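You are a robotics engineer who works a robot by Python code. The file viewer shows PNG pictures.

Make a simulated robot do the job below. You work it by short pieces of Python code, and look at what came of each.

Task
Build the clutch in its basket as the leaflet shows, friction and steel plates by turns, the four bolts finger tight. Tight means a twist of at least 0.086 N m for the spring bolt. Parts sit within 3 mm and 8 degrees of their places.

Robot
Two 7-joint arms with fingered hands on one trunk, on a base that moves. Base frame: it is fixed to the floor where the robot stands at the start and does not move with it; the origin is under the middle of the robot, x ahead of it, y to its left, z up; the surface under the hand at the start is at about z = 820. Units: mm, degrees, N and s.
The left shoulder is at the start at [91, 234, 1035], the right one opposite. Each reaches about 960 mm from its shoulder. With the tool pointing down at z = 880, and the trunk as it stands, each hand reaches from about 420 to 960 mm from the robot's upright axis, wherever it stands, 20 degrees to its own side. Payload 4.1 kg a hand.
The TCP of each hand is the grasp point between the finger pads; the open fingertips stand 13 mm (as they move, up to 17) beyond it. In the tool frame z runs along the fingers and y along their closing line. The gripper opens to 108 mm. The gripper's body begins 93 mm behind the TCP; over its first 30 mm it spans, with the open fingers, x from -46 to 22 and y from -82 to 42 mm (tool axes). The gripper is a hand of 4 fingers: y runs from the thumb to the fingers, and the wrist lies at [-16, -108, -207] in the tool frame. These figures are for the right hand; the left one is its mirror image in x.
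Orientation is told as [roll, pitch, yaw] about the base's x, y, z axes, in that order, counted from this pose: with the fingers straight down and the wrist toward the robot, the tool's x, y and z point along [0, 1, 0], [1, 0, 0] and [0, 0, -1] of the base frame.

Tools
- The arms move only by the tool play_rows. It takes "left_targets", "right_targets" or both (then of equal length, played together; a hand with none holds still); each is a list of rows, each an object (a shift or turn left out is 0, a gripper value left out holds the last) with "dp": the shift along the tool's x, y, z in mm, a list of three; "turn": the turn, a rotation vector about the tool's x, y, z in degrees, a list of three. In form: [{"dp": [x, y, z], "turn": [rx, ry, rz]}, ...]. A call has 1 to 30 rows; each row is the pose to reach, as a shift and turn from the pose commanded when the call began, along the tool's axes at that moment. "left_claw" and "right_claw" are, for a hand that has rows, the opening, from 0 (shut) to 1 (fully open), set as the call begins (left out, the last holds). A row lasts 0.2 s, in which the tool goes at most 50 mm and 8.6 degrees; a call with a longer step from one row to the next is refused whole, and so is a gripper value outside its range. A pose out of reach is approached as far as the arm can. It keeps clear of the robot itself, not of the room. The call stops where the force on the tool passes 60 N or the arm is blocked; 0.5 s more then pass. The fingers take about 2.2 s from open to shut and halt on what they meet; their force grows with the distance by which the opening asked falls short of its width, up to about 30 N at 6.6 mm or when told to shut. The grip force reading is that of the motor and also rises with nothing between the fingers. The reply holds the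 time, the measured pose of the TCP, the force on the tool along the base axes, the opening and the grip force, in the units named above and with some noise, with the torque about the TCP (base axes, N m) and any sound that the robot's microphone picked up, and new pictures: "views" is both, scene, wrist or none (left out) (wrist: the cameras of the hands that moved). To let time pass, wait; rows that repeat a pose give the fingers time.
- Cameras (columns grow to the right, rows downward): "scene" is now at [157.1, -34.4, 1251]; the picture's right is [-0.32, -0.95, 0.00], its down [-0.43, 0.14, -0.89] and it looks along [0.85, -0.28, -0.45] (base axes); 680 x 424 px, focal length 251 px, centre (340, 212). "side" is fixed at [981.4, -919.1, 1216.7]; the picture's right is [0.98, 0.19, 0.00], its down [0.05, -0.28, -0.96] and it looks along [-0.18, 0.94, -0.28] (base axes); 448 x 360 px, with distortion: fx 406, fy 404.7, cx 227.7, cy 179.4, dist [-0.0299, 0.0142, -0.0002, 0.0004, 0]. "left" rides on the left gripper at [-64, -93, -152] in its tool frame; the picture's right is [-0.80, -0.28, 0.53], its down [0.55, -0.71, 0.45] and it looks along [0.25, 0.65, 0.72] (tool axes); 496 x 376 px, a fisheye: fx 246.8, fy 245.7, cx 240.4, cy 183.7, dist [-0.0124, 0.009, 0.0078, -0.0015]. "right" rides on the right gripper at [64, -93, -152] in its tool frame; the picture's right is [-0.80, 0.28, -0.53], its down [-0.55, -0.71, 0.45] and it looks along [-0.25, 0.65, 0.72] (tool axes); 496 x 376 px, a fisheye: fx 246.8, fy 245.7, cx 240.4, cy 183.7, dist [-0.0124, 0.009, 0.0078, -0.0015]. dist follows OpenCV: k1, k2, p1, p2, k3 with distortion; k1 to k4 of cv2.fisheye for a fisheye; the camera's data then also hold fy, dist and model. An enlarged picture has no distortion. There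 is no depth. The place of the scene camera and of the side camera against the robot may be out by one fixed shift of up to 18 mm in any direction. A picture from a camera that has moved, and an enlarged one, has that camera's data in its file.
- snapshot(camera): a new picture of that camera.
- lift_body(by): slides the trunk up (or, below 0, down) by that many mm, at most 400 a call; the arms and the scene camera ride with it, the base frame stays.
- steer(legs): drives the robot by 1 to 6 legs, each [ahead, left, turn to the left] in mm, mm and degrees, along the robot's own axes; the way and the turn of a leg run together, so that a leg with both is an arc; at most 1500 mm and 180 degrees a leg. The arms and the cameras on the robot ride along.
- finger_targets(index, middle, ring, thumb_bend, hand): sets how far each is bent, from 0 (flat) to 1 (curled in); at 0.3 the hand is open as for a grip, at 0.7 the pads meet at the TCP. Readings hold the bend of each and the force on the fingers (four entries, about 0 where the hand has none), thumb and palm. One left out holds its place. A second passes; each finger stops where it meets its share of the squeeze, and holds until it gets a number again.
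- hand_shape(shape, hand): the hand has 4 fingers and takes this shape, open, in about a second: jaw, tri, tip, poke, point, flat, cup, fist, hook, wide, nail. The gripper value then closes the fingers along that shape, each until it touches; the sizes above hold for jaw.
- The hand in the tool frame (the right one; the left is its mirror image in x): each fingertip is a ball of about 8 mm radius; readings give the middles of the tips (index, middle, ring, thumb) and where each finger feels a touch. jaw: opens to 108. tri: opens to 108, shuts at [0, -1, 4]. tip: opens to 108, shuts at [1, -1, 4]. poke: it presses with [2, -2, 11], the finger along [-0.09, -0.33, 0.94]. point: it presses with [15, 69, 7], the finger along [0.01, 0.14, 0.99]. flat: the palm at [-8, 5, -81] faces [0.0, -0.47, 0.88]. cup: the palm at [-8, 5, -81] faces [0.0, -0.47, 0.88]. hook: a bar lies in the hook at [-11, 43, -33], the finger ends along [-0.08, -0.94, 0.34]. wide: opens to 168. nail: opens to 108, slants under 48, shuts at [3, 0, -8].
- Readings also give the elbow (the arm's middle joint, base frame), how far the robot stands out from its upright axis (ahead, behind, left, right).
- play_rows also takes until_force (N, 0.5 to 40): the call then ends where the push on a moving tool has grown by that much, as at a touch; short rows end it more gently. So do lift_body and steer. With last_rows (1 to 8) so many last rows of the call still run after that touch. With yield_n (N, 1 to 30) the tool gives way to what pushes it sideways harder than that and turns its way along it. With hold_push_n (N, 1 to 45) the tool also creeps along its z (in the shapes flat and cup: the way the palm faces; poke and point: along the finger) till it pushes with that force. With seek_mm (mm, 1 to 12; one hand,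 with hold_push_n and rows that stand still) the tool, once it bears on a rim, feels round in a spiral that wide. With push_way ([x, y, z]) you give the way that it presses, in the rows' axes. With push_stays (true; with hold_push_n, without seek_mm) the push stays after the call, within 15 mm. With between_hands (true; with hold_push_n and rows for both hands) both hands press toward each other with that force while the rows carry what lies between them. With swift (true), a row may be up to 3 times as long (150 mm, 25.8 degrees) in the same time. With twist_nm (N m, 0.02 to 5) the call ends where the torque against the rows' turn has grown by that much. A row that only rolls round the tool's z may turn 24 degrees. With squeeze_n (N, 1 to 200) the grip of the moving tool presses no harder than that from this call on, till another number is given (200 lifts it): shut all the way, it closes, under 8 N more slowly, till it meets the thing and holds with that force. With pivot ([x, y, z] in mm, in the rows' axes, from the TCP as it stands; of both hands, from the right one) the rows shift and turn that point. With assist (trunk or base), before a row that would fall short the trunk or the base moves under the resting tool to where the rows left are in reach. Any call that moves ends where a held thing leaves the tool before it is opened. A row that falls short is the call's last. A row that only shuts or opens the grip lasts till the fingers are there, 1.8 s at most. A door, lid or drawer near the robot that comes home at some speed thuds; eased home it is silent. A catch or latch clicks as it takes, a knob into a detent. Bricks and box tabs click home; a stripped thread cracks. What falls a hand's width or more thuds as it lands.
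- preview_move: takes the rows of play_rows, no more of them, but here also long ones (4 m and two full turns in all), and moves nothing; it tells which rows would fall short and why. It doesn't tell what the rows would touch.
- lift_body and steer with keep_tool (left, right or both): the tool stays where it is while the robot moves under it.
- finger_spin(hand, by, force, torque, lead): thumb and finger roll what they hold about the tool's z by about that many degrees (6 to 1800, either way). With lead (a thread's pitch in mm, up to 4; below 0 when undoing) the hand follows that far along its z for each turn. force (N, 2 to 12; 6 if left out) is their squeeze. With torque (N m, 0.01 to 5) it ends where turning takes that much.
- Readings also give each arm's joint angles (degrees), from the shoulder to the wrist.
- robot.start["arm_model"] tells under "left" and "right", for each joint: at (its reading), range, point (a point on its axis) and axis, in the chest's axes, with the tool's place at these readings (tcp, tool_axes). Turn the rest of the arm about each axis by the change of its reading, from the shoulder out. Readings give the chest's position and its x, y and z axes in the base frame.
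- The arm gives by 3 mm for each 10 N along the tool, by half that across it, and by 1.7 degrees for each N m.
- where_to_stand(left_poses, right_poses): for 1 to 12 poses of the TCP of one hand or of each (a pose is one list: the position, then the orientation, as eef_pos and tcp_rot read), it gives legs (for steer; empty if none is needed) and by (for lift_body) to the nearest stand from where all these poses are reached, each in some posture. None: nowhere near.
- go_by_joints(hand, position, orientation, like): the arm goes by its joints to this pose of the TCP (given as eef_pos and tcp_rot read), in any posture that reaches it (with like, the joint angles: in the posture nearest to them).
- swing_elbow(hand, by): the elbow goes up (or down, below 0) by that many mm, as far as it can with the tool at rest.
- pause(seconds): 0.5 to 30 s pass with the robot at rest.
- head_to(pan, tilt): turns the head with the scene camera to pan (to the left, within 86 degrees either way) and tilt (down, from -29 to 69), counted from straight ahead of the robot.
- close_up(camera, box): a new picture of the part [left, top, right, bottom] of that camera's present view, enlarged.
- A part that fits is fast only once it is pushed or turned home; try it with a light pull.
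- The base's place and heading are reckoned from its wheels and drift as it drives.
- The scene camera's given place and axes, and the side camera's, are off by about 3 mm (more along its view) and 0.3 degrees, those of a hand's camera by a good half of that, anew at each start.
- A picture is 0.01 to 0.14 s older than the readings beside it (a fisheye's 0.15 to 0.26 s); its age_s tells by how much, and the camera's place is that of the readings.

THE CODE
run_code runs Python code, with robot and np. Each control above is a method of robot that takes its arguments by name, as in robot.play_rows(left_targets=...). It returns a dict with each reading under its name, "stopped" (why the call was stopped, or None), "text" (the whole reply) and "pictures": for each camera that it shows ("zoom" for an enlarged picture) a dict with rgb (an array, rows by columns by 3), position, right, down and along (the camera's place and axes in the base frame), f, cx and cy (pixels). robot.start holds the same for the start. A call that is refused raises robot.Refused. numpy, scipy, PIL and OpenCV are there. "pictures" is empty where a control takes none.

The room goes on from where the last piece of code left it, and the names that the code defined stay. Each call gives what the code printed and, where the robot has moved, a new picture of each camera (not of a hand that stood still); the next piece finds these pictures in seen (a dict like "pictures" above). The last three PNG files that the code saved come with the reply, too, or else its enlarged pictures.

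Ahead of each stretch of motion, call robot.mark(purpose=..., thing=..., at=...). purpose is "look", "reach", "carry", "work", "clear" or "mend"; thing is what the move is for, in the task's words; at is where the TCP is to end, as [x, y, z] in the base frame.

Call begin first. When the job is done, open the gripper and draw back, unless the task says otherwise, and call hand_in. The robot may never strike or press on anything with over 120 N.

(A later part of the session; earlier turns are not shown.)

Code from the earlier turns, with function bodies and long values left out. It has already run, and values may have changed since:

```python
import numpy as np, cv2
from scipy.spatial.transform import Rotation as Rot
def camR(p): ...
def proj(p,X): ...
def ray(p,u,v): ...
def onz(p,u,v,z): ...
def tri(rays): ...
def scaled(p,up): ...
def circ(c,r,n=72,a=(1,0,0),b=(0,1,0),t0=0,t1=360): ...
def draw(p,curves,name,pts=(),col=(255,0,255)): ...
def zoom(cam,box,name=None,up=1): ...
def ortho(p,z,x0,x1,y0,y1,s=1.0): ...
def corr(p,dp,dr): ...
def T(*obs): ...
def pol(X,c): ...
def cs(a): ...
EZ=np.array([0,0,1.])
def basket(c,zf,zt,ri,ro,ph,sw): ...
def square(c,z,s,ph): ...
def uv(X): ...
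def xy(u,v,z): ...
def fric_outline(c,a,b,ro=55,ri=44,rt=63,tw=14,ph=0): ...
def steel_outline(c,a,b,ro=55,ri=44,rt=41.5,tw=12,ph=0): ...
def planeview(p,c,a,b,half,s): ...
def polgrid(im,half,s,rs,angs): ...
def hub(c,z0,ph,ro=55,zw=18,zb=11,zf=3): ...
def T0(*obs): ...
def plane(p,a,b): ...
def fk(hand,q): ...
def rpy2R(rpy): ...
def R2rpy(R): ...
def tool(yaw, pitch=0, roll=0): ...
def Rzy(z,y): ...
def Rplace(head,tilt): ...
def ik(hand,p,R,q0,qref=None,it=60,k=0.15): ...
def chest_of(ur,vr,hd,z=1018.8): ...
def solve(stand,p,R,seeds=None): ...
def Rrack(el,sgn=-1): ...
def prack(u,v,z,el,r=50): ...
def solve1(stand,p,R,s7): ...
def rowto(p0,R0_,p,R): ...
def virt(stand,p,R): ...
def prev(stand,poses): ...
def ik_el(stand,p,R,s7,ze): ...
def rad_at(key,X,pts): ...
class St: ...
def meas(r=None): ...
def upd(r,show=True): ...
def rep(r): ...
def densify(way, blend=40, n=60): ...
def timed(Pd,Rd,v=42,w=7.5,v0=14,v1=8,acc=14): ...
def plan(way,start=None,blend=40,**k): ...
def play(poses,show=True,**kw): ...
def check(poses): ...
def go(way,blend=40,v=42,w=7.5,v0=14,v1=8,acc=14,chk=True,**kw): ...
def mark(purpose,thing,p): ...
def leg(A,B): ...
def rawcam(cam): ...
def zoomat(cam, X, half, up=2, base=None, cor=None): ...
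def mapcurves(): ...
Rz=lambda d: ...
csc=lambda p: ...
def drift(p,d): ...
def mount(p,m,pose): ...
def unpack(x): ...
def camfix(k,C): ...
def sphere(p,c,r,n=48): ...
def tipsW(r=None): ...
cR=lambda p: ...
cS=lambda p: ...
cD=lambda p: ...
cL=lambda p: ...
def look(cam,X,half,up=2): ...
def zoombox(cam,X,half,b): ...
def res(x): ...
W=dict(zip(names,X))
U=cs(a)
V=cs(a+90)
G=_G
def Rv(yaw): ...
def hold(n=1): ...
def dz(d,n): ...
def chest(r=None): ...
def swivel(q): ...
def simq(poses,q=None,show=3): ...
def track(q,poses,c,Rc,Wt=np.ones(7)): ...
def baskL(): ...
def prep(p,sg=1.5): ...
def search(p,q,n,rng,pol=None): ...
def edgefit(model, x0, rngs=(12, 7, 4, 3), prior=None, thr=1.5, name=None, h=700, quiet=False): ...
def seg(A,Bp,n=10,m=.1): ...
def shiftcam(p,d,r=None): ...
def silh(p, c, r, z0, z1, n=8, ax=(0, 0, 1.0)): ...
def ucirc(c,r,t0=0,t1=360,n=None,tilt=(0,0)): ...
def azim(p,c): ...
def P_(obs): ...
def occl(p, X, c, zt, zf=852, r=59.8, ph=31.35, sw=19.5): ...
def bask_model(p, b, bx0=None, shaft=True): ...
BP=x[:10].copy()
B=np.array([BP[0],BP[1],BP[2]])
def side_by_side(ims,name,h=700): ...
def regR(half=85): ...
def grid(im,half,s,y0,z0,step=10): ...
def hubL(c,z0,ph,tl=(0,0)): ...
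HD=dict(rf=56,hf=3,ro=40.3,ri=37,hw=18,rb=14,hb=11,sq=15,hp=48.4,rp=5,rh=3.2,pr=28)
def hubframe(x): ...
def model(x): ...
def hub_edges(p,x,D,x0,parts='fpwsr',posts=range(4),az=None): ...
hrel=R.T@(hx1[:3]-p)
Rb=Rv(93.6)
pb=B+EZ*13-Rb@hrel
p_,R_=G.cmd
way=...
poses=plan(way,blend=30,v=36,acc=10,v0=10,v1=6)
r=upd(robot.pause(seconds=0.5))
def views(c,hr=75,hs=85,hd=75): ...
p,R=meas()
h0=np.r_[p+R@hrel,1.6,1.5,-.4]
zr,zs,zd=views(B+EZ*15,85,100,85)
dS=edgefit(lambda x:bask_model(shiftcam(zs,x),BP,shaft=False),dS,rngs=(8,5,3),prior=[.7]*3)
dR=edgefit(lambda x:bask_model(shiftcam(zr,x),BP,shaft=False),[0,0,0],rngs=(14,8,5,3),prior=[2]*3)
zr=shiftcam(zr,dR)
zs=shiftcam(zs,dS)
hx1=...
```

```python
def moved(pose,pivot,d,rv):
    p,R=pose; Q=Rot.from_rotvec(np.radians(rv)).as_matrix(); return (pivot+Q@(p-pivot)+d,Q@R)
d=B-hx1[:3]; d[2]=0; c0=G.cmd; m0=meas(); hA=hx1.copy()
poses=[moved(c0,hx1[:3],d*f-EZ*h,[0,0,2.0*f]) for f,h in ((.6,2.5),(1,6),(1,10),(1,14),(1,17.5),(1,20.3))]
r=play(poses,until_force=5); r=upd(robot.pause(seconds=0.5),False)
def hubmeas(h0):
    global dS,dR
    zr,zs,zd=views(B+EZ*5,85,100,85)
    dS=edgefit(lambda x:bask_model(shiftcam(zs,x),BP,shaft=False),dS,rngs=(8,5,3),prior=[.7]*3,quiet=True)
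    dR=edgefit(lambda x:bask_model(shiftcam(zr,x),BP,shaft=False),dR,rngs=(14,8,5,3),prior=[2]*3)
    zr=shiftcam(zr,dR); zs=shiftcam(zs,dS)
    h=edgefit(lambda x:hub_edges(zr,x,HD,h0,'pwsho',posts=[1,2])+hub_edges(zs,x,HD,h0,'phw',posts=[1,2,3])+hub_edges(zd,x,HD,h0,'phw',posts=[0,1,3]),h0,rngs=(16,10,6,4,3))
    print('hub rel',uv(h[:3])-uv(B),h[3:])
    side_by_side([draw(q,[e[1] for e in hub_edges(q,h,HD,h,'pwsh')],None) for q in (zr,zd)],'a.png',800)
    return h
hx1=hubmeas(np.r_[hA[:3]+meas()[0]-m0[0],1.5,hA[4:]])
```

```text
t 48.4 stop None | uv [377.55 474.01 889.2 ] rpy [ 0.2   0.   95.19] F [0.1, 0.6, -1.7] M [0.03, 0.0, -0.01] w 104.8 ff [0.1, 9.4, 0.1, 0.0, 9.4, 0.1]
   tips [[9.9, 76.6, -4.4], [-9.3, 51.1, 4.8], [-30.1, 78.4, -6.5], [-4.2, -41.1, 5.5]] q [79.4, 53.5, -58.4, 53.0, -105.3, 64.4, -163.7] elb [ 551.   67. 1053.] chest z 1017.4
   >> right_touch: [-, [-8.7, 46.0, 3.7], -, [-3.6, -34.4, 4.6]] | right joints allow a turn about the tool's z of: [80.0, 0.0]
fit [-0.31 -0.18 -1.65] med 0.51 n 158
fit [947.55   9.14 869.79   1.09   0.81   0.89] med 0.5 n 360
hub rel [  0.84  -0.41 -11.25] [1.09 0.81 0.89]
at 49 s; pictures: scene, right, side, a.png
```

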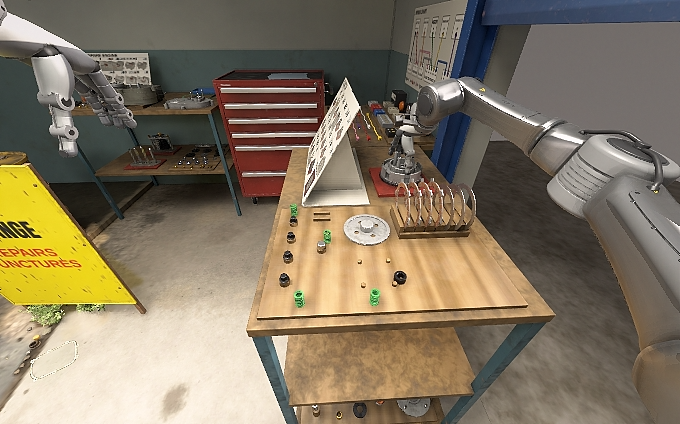

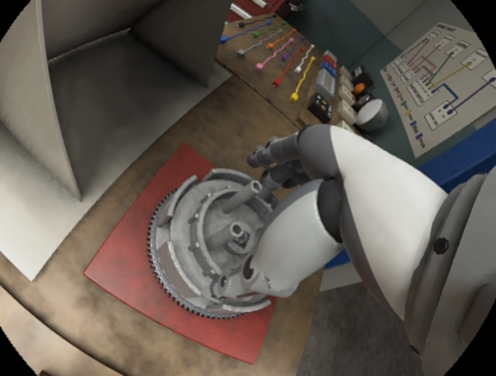

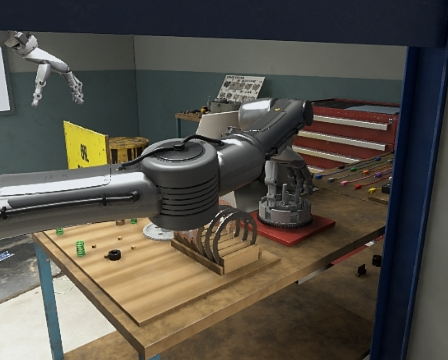

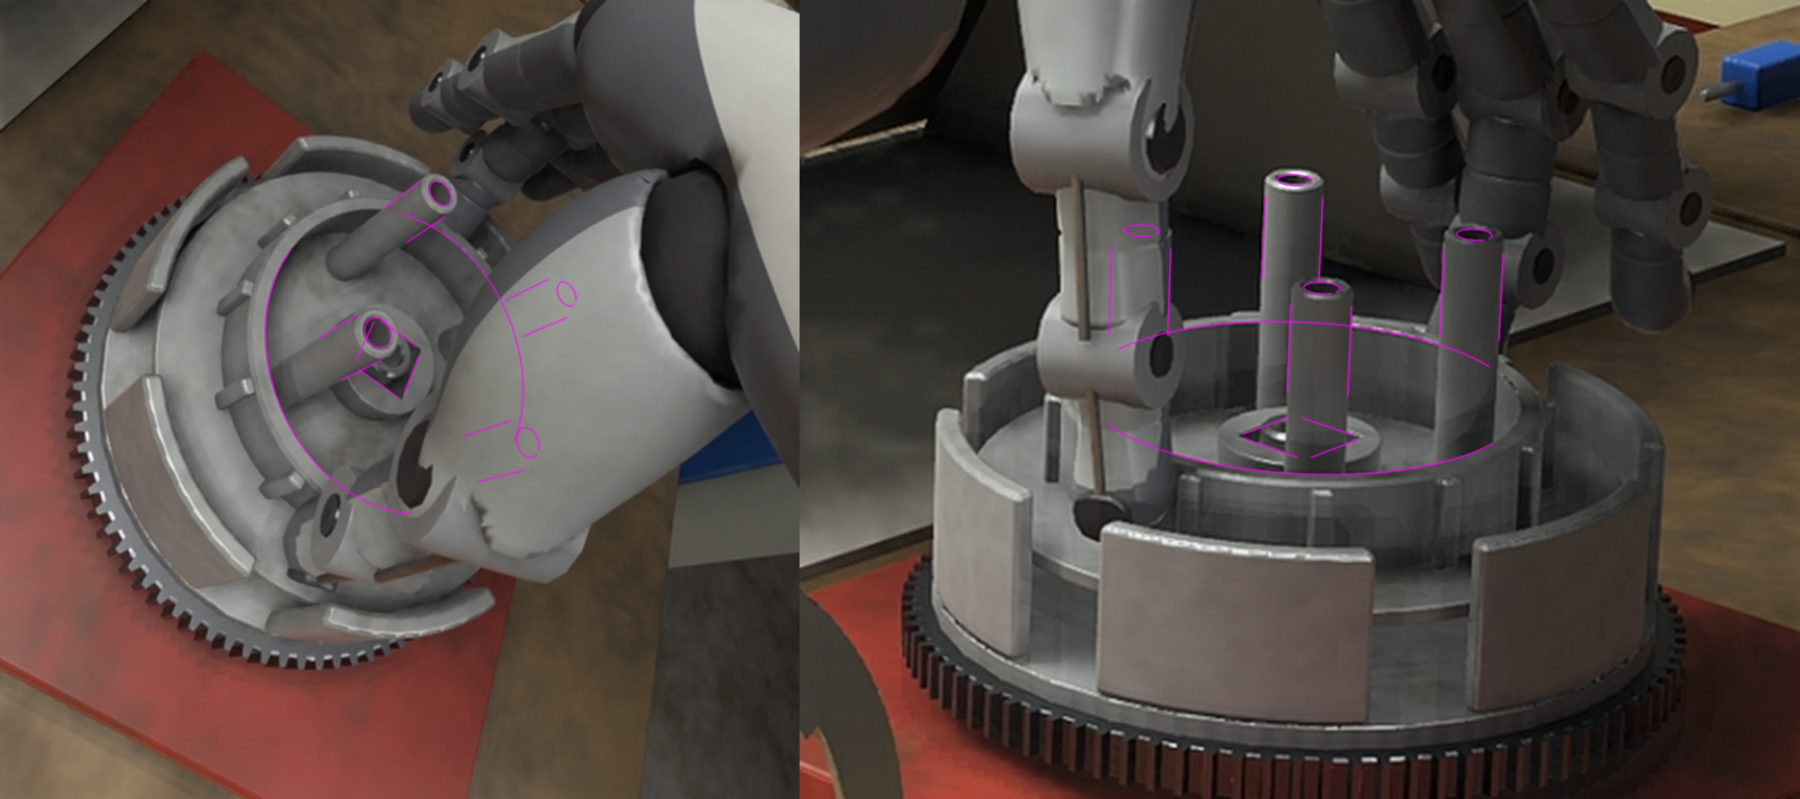

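```python
c0=G.cmd; m0=meas(); hA=hx1.copy(); d=-1.0*U+0.5*V
poses=[moved(c0,hA[:3],d*f-EZ*h,[0,0,.3*f]) for f,h in ((.7,.5),(1,1.2),(1,2.2),(1,3.6),(1,5.5),(1,8),(1,10.5),(1,12.5),(1,14))]
r=play(poses,until_force=5)
print(uv(meas()[0])-uv(m0[0]))
```

```text
t 51.0 stop None | uv [377.07 474.15 874.9 ] rpy [ 0.2   0.1  95.89] F [-0.8, -1.0, 0.5] M [-0.05, 0.01, 0.01] w 104.8 ff [0.1, 9.2, 0.0, 0.1, 9.5, 0.0]
   tips [[9.9, 76.6, -4.4], [-9.3, 51.1, 4.8], [-30.1, 78.4, -6.5], [-4.2, -41.1, 5.5]] q [78.4, 53.1, -58.5, 53.0, -105.2, 63.3, -164.2] elb [ 546.   67. 1046.] chest z 1017.5
   >> right_touch: [-, [-8.7, 46.4, 3.8], -, [-3.1, -34.9, 3.4]] | right joints allow a turn about the tool's z of: [80.0, 0.0]
[ -0.42   0.06 -14.3 ]
at 51 s; pictures: scene, right, side
```

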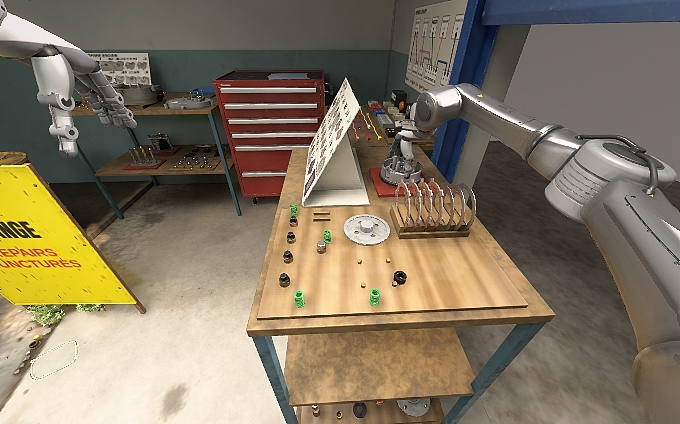

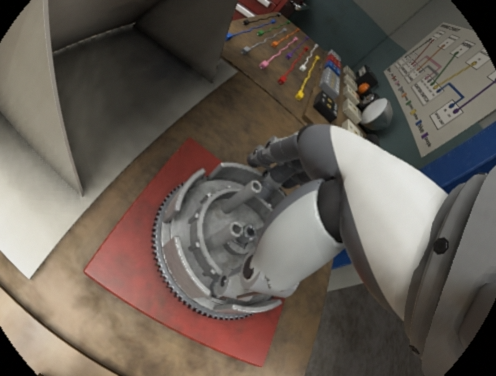

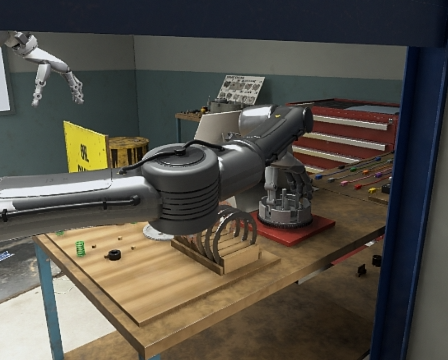

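```python
pt_=xy(378,440,965); mark('clear','hub',pt_)
r=upd(robot.finger_targets(middle=0.35,thumb_bend=0.41,hand='right')); print(r['right_bend'])
hx1=hubmeas(np.r_[B[0],B[1],856.5,1.5,0,0])
```

```text
t 52.2 stop None | uv [376.01 474.22 876.8 ] rpy [ 0.1   0.   95.49] F [-0.1, 2.4, 0.4] M [0.03, -0.02, -0.1] w 110.6 ff [0.1, 2.1, 0.1, 0.1, 1.7, 0.1]
   tips [[9.9, 76.6, -4.4], [-7.7, 50.7, 4.0], [-30.1, 78.4, -6.5], [-4.9, -46.9, 1.7]] q [78.5, 53.1, -58.5, 52.9, -105.4, 63.3, -164.0] elb [ 545.   66. 1045.] chest z 1017.4
   >> right_mean force: [0.16, 1.45, -0.4] | right_touch: [-, [-8.3, 46.7, 2.9], -, [-12.2, -53.2, -4.1]]
[0.2, 0.38, 0.2, 0.38]
fit [-1.39  0.5  -2.11] med 0.66 n 157
fit [946.98   9.85 856.29   1.77  -0.18   0.11] med 0.57 n 352
hub rel [ -0.04  -0.19 -24.75] [ 1.77 -0.18  0.11]
at 52 s; pictures: scene, right, side, a.png
```

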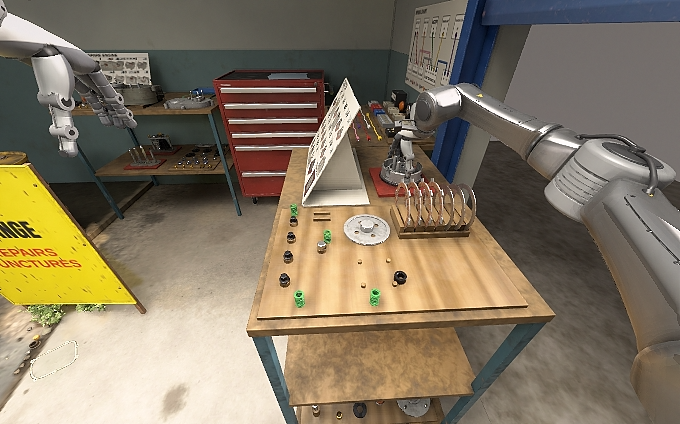

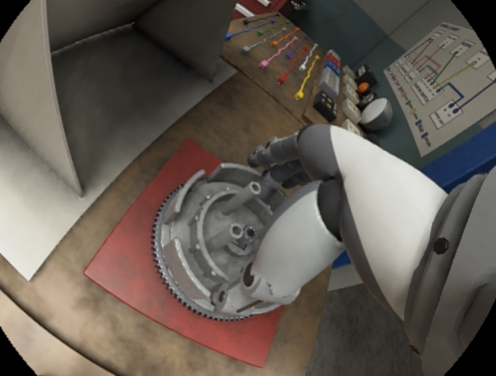

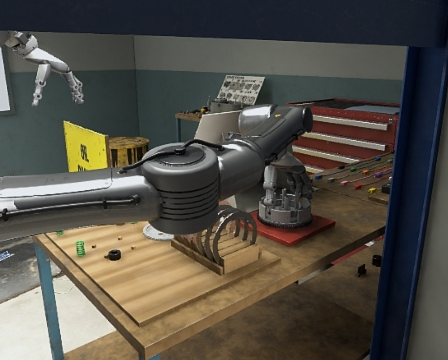

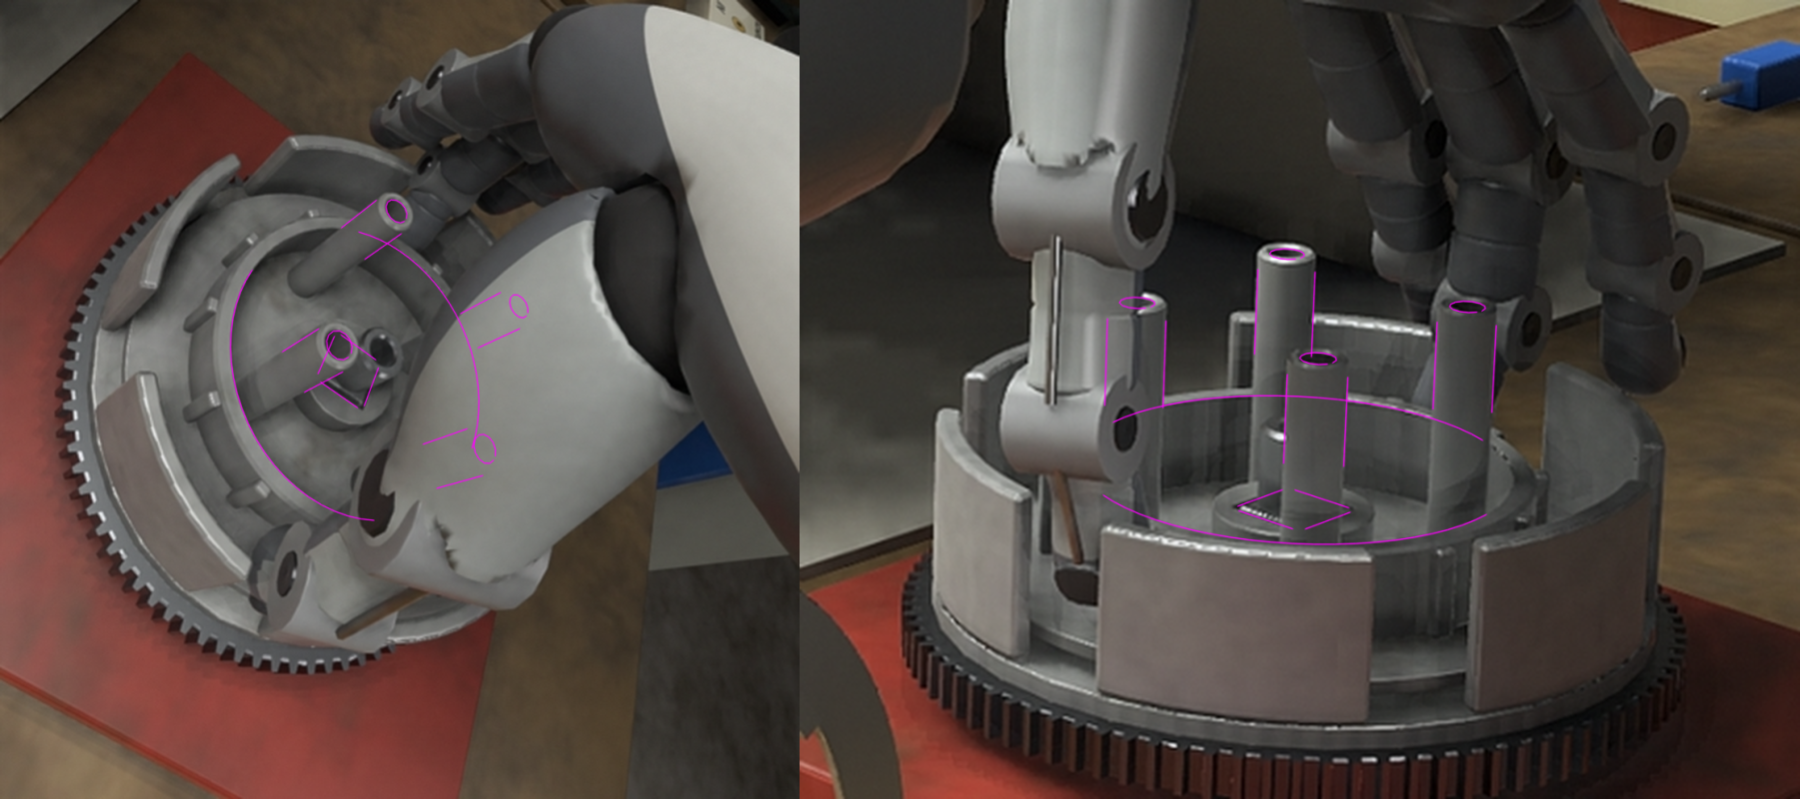

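```python
r=upd(robot.finger_targets(middle=0.335,hand='right')); print(r['right_bend'])
```

```text
t 53.6 stop None | uv [376.45 474.8  875.9 ] rpy [ 0.1   0.   95.59] F [-0.3, 1.7, -0.4] M [0.0, 0.02, -0.08] w 109.8 ff [0.0, 0.0, 0.0, 0.1, 1.9, 0.0]
   tips [[9.9, 76.6, -4.4], [-8.9, 60.5, 4.0], [-30.1, 78.4, -6.5], [-5.7, -45.9, 1.6]] q [78.5, 53.1, -58.5, 53.0, -105.3, 63.3, -164.0] elb [ 547.   67. 1046.] chest z 1017.4
   >> right_mean force: [-0.47, 1.26, 0.46] | right_touch: [-, -, -, [-11.6, -53.3, -2.4]]
[0.2, 0.31, 0.2, 0.35]
at 54 s; pictures: scene, side
```

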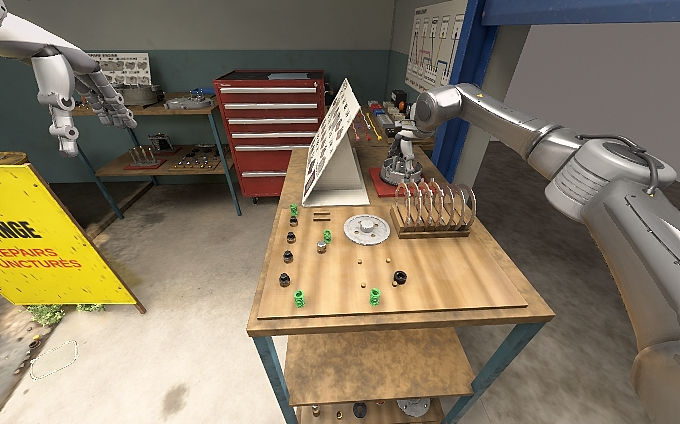

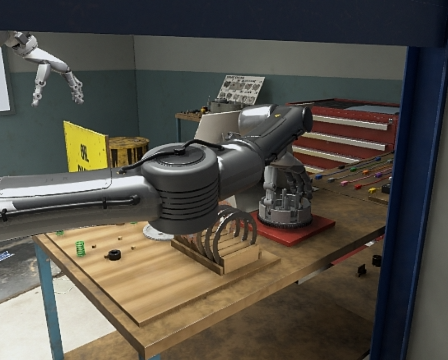

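```python
HB=hx1.copy()
p_,R_=G.cmd
r=go([(p_+V*1.2+EZ*8,R_),(p_+V*1.2+EZ*50,R_),(pt_,Rv(88))],blend=15,v0=8,v1=25)
S_=W['sleeve']; mark('reach','spacer sleeve',[S_[0],S_[1],844])
way=[(xy(330,250,970),Rv(92)),(xy(290,140,950),Rv(98)),(S_+EZ*55,Rv(100)),(S_+EZ*24,Rv(100))]
r=go(way,blend=30,v0=25,right_claw=35/108,squeeze_n=10); print(r['right_shape'],r['right_bend'])
r=upd(robot.pause(seconds=0.5))
zr=look('right',S_,42,2); tp=tipsW()
def sleeve_edges(p,c,tl=(0,0),c0=None):
    c0=c if c0 is None else c0; A0=azim(p,c0); n=Rot.from_rotvec(np.radians(tl[0]*U+tl[1]*V)).apply(EZ)
    return [(p,e) for e in [ucirc(c,12,A0+100,A0+260,tilt=tl),ucirc(c-n*12.6,12,A0-70,A0+70,tilt=tl)]+silh(p,c,12,-12,-1,8,n)]
dRs=edgefit(lambda x:sleeve_edges(shiftcam(zr,x),S_),[0,0,0],rngs=(25,14,8,4),prior=[2,2,.7])
p,R=meas(); print('sleeve in tool',R.T@(S_-p-dRs))
q=shiftcam(zr,dRs); draw(q,[e[1] for e in sleeve_edges(q,S_)]+[sphere(q,tp[i]+dRs,7.5) for i in (0,3)],'a.png')
zs=look('scene',S_+EZ*15,60,2); draw(zs,[e[1] for e in sleeve_edges(zs,S_)]+[sphere(zs,tp[i]+dRs,7.5) for i in (0,3)],'b.png');
```

```text
t 54.9 stop None | uv [378.84 440.05 965.1 ] rpy [ 0.2  -0.3  87.79] F [0.0, -0.4, -0.4] M [0.01, 0.03, 0.02] w 111.1 ff [0.1, 0.1, 0.1, 0.1, 0.0, 0.0]
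   tips [[9.9, 76.6, -4.4], [-9.8, 56.7, 5.2], [-30.1, 78.4, -6.5], [-5.0, -47.1, 2.7]] q [85.7, 58.6, -59.8, 61.6, -107.3, 73.3, -150.9] elb [ 567.   51. 1099.] chest z 1017.4
   >> right joints allow a turn about the tool's z of: [80.0, -10.0]
t 57.7 stop None | uv [285.36  85.31 866.4 ] rpy [ 0.1   0.1  99.69] F [-0.6, 0.2, -0.5] M [0.0, -0.03, 0.01] w 35.0 ff [0.0, 0.0, 0.0, 0.0, 0.0, 0.0]
   tips [[0.4, 24.6, 3.8], [-8.7, -4.2, -51.1], [-26.5, -6.5, -59.8], [-2.3, -25.8, 3.6]] q [77.3, 74.2, -57.5, 138.5, -111.7, 84.3, -101.7] elb [ 653.  -17. 1090.] chest z 1017.5
   >> right joints allow a turn about the tool's z of: [300.0, -40.0]
tip [0.57, 0.93, 0.95, 0.57]
t 58.2 stop None | uv [285.36  85.31 866.7 ] rpy [ 0.1   0.1  99.69] F [-0.3, -0.2, 0.8] M [0.05, -0.02, 0.03] w 35.0 ff [0.0, 0.1, 0.1, 0.0, 0.1, 0.0]
   tips [[0.4, 24.6, 3.8], [-8.7, -4.2, -51.1], [-26.5, -6.5, -59.8], [-2.3, -25.8, 3.6]] q [77.3, 74.2, -57.5, 138.4, -111.7, 84.3, -101.7] elb [ 653.  -17. 1090.] chest z 1015.8
   >> right_mean force: [-0.23, -0.11, -0.21]
fit [ 1.48 -0.35  1.17] med 0.86 n 63
sleeve in tool [ 1.21 -1.38 25.34]
at 58 s; pictures: scene, right, side, a.png, b.png
```

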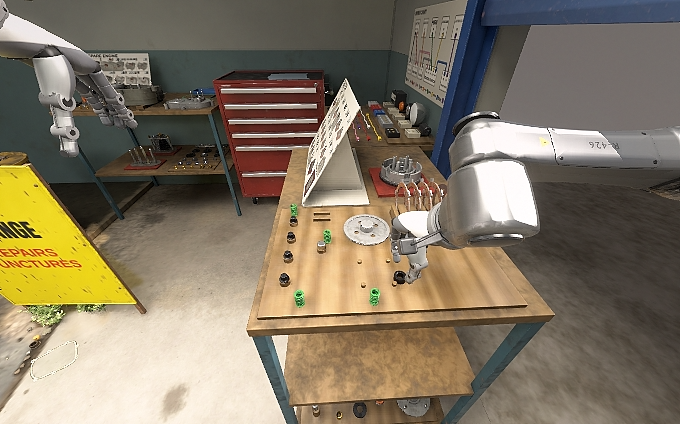

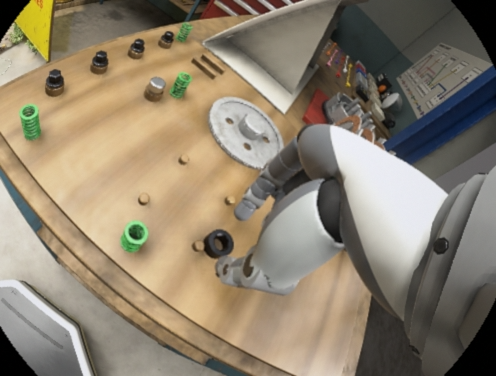

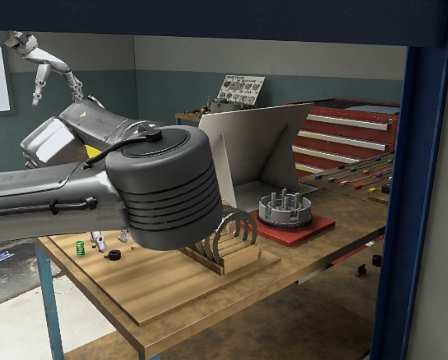

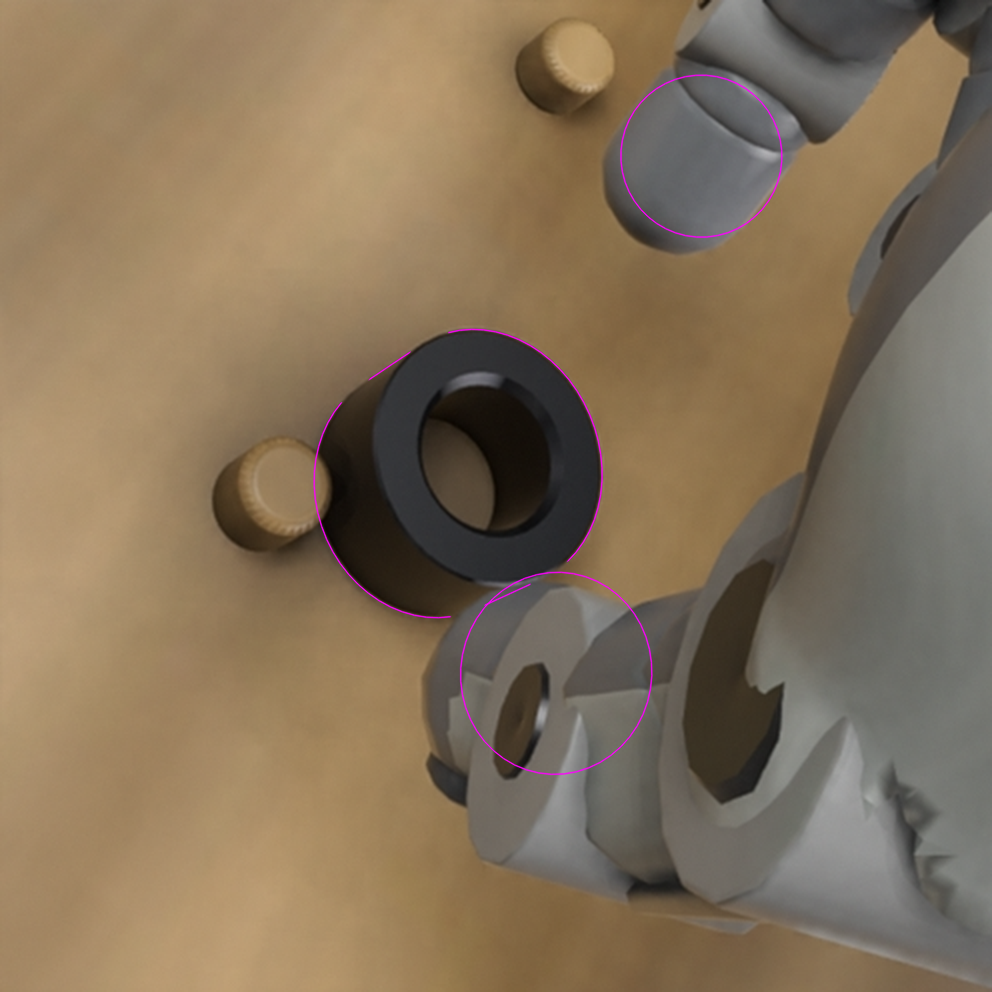

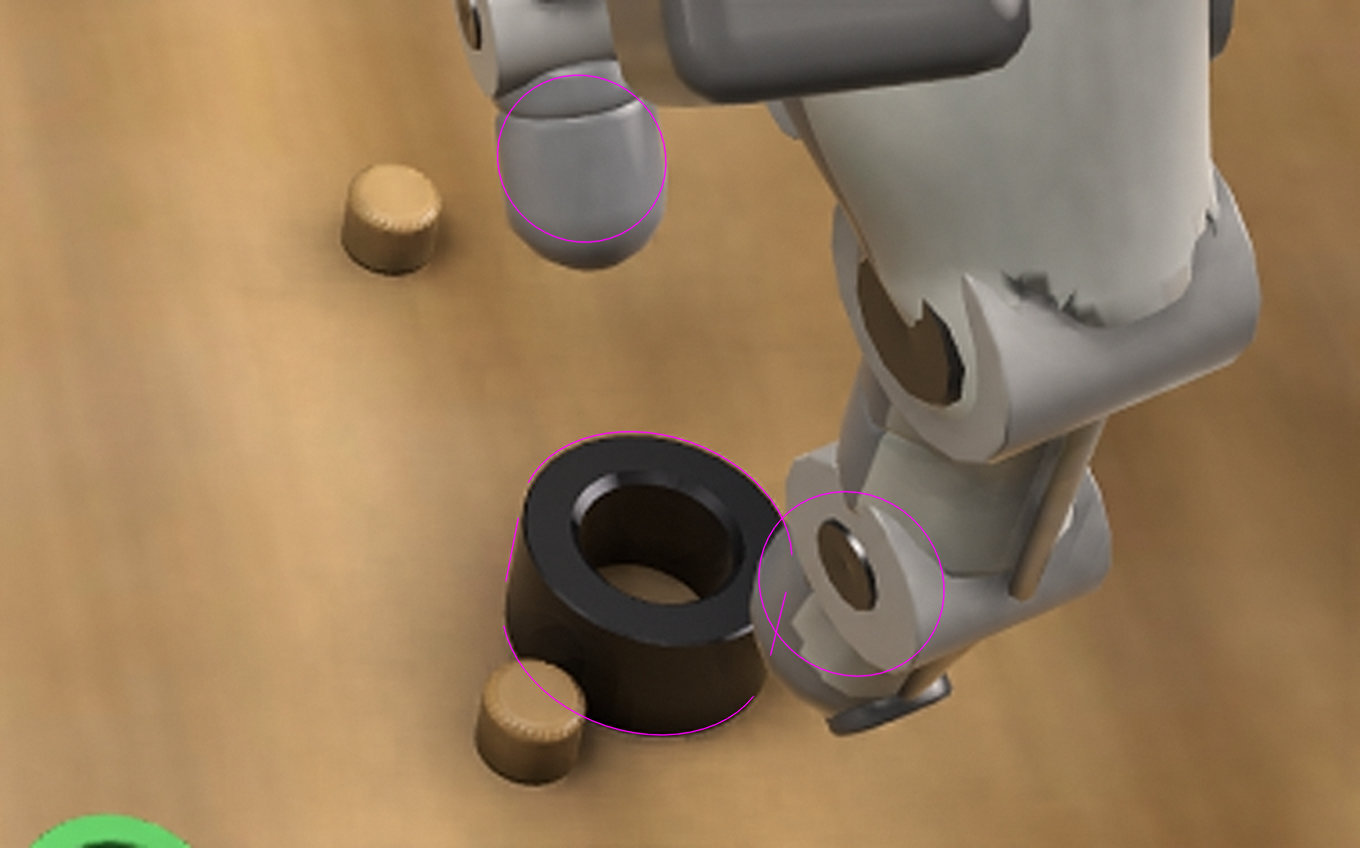

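```python
zs2=shiftcam(zs,edgefit(lambda x:sleeve_edges(shiftcam(zs,x),S_),[0,0,0],rngs=(8,4),prior=[1,1,1]))
for o1,o2 in (((675,183),(586,192)),((515,685),(842,620))):
    X,e=tri([ray(q,*o1),ray(zs2,*o2)]); print(R.T@(X-p-dRs),e)
```

```text
fit [-0.3   0.15  0.55] med 0.91 n 58
[ 4.37 16.44 -1.63] [0.13 0.13]
[ -0.13 -27.93   4.76] [0.29 0.29]
at 58 s; pictures: none, as the robot has not moved
```

```python
zd=look('side',S_+EZ*14,50,2.5); draw(zd,[e[1] for e in sleeve_edges(zd,S_)]+[sphere(zd,tp[i]+dRs,7.5) for i in (0,3)],'a.png');
```

```text
at 58 s; pictures: a.png
```

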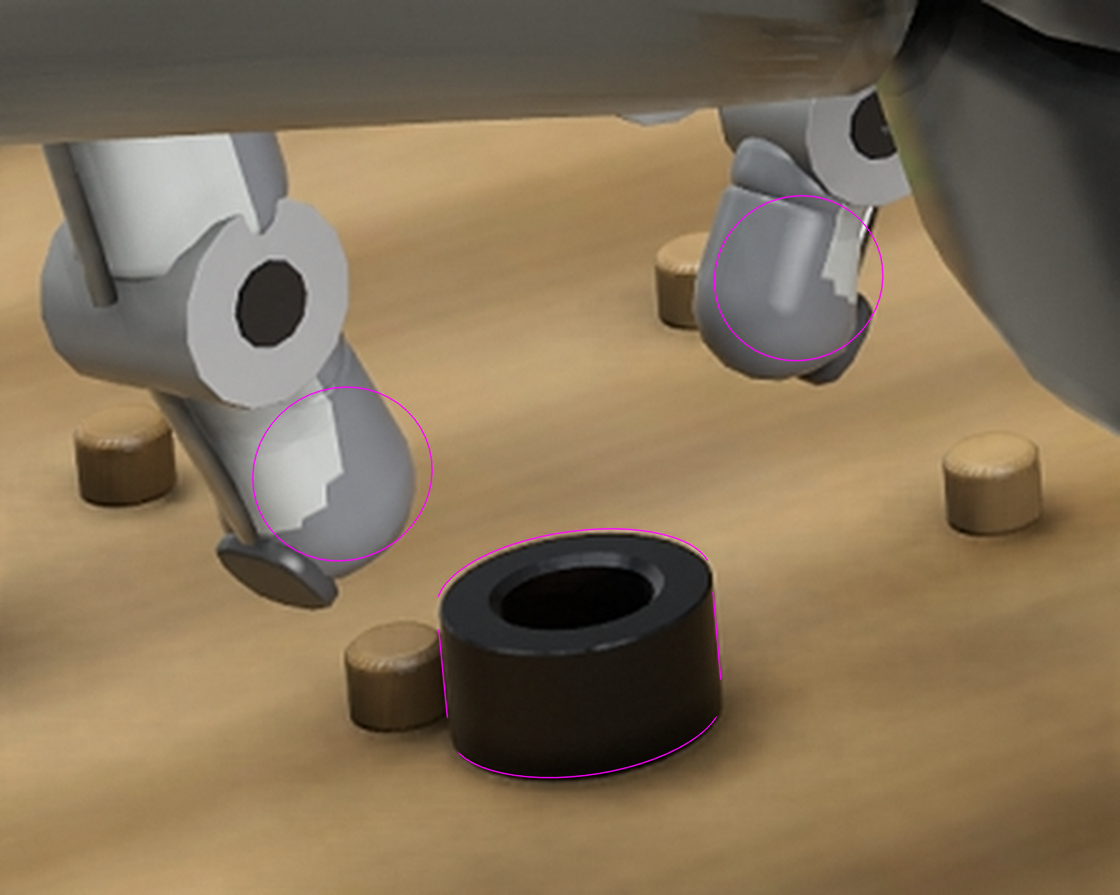

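```python
p_,R_=G.cmd; d=R_@np.array([1.0,0.2,0])
r=go([(p_+d-EZ*10,R_),(p_+d-EZ*21.8,R_)],v=10,v0=7,v1=3,blend=4)
r=play(hold(1),right_claw=0,squeeze_n=10)
```

```text
t 59.1 stop None | uv [283.48  85.15 844.2 ] rpy [ 0.1   0.2  99.69] F [0.3, 1.0, -0.5] M [-0.02, -0.02, 0.01] w 35.0 ff [0.0, 0.1, 0.0, 0.0, 0.0, 0.1]
   tips [[0.4, 24.6, 3.8], [-8.7, -4.2, -51.1], [-26.5, -6.5, -59.8], [-2.3, -25.8, 3.6]] q [75.0, 73.2, -58.9, 139.1, -115.4, 83.8, -100.5] elb [ 649.  -16. 1078.] chest z 1015.7
   >> right joints allow a turn about the tool's z of: [300.0, -40.0]
t 60.6 stop None | uv [283.48  85.15 844.7 ] rpy [ 0.    0.1  99.69] F [0.6, 0.6, -0.1] M [0.02, 0.02, 0.06] w 19.9 ff [9.2, 0.0, 0.0, 0.0, 9.3, 0.0]
   tips [[0.2, 16.9, 3.4], [-8.9, -4.0, -55.5], [-26.5, -6.7, -65.3], [-1.3, -18.1, 3.0]] q [75.0, 73.2, -58.9, 139.2, -115.4, 83.8, -100.5] elb [ 649.  -16. 1078.] chest z 1015.8
   >> right_mean force: [0.05, 0.04, -0.07] | right_touch: [[0.4, 10.6, 3.7], -, -, [0.7, -11.2, 3.6]] | right joints allow a turn about the tool's z of: [300.0, -40.0]
at 61 s; pictures: scene, right, side
```

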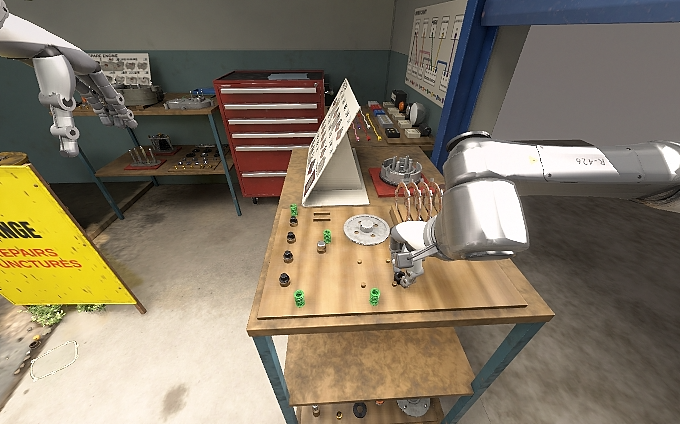

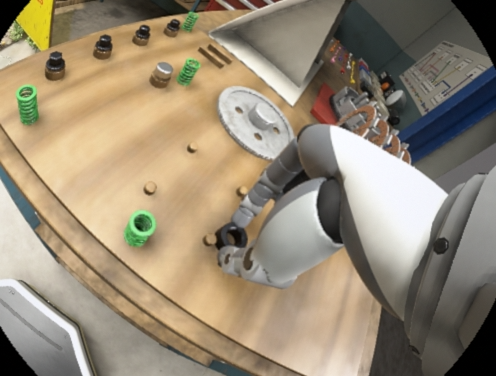

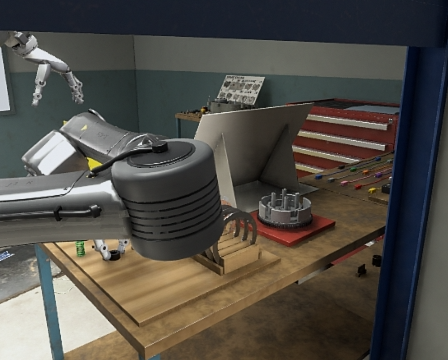

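```python
mark('carry','spacer sleeve',[B[0],B[1],881])
p_,R_=G.cmd; Rb=Rv(86); pb=B+EZ*25-Rb@np.array([0.5,-1,0])
way=[(p_+EZ*50,R_),(xy(300,150,965),Rv(96)),(xy(340,260,975),Rv(90)),(xy(382,420,970),Rv(86)),(pb+EZ*35,Rb),(pb,Rb)]
r=go(way,blend=25,v0=10,v1=6); r=upd(robot.pause(seconds=0.5),False)
def reg(zr,zs):
    global dS,dR
    f=lambda q: bask_model(q,BP,shaft=False)+hub_edges(q,HB,HD,HB,'ph',posts=[1,2] )
    dS=edgefit(lambda x:f(shiftcam(zs,x)),dS,rngs=(8,5,3),prior=[.7]*3,quiet=True)
    dR=edgefit(lambda x:f(shiftcam(zr,x)),[0,0,-1.5],rngs=(14,8,5,3),prior=[2]*3)
def regs():
    reg(look('right',B,85,2),look('scene',B,100,2))
def near(c,hr=42,hs=55,hd=50): return shiftcam(look('right',c,hr,2),dR),shiftcam(look('scene',c,hs,2),dS),look('side',c,hd,2.5)
regs(); p,R=meas(); s0=p+dR+R@[0.5,-1,3]
zr,zs,zd=near(B+EZ*12)
for q,n in ((zr,'a.png'),(zs,'b.png'),(zd,'c.png')): draw(q,[e[1] for e in sleeve_edges(q,s0)]+[(ucirc(B,6.5),(0,255,255))],n)
```

```text
t 64.1 stop None | uv [384.78 480.7  905.7 ] rpy [ 0.   -0.1  86.19] F [-0.8, -0.1, -0.3] M [0.03, 0.02, -0.01] w 18.8 ff [8.8, 0.1, 0.1, 0.0, 8.8, 0.0]
   tips [[2.1, 16.2, 3.8], [-9.6, -2.6, -62.7], [-27.8, -5.4, -70.7], [0.5, -17.8, 3.1]] q [82.5, 52.8, -59.8, 51.7, -110.0, 67.8, -154.1] elb [ 538.   69. 1070.] chest z 1016.2
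   >> right_touch: [[0.1, 12.5, 4.6], -, -, [0.2, -11.9, 2.6]] | right joints allow a turn about the tool's z of: [70.0, -10.0]
fit [ 0.17 -0.34 -0.96] med 0.56 n 269
at 65 s; pictures: scene, right, side, a.png, b.png, c.png
```

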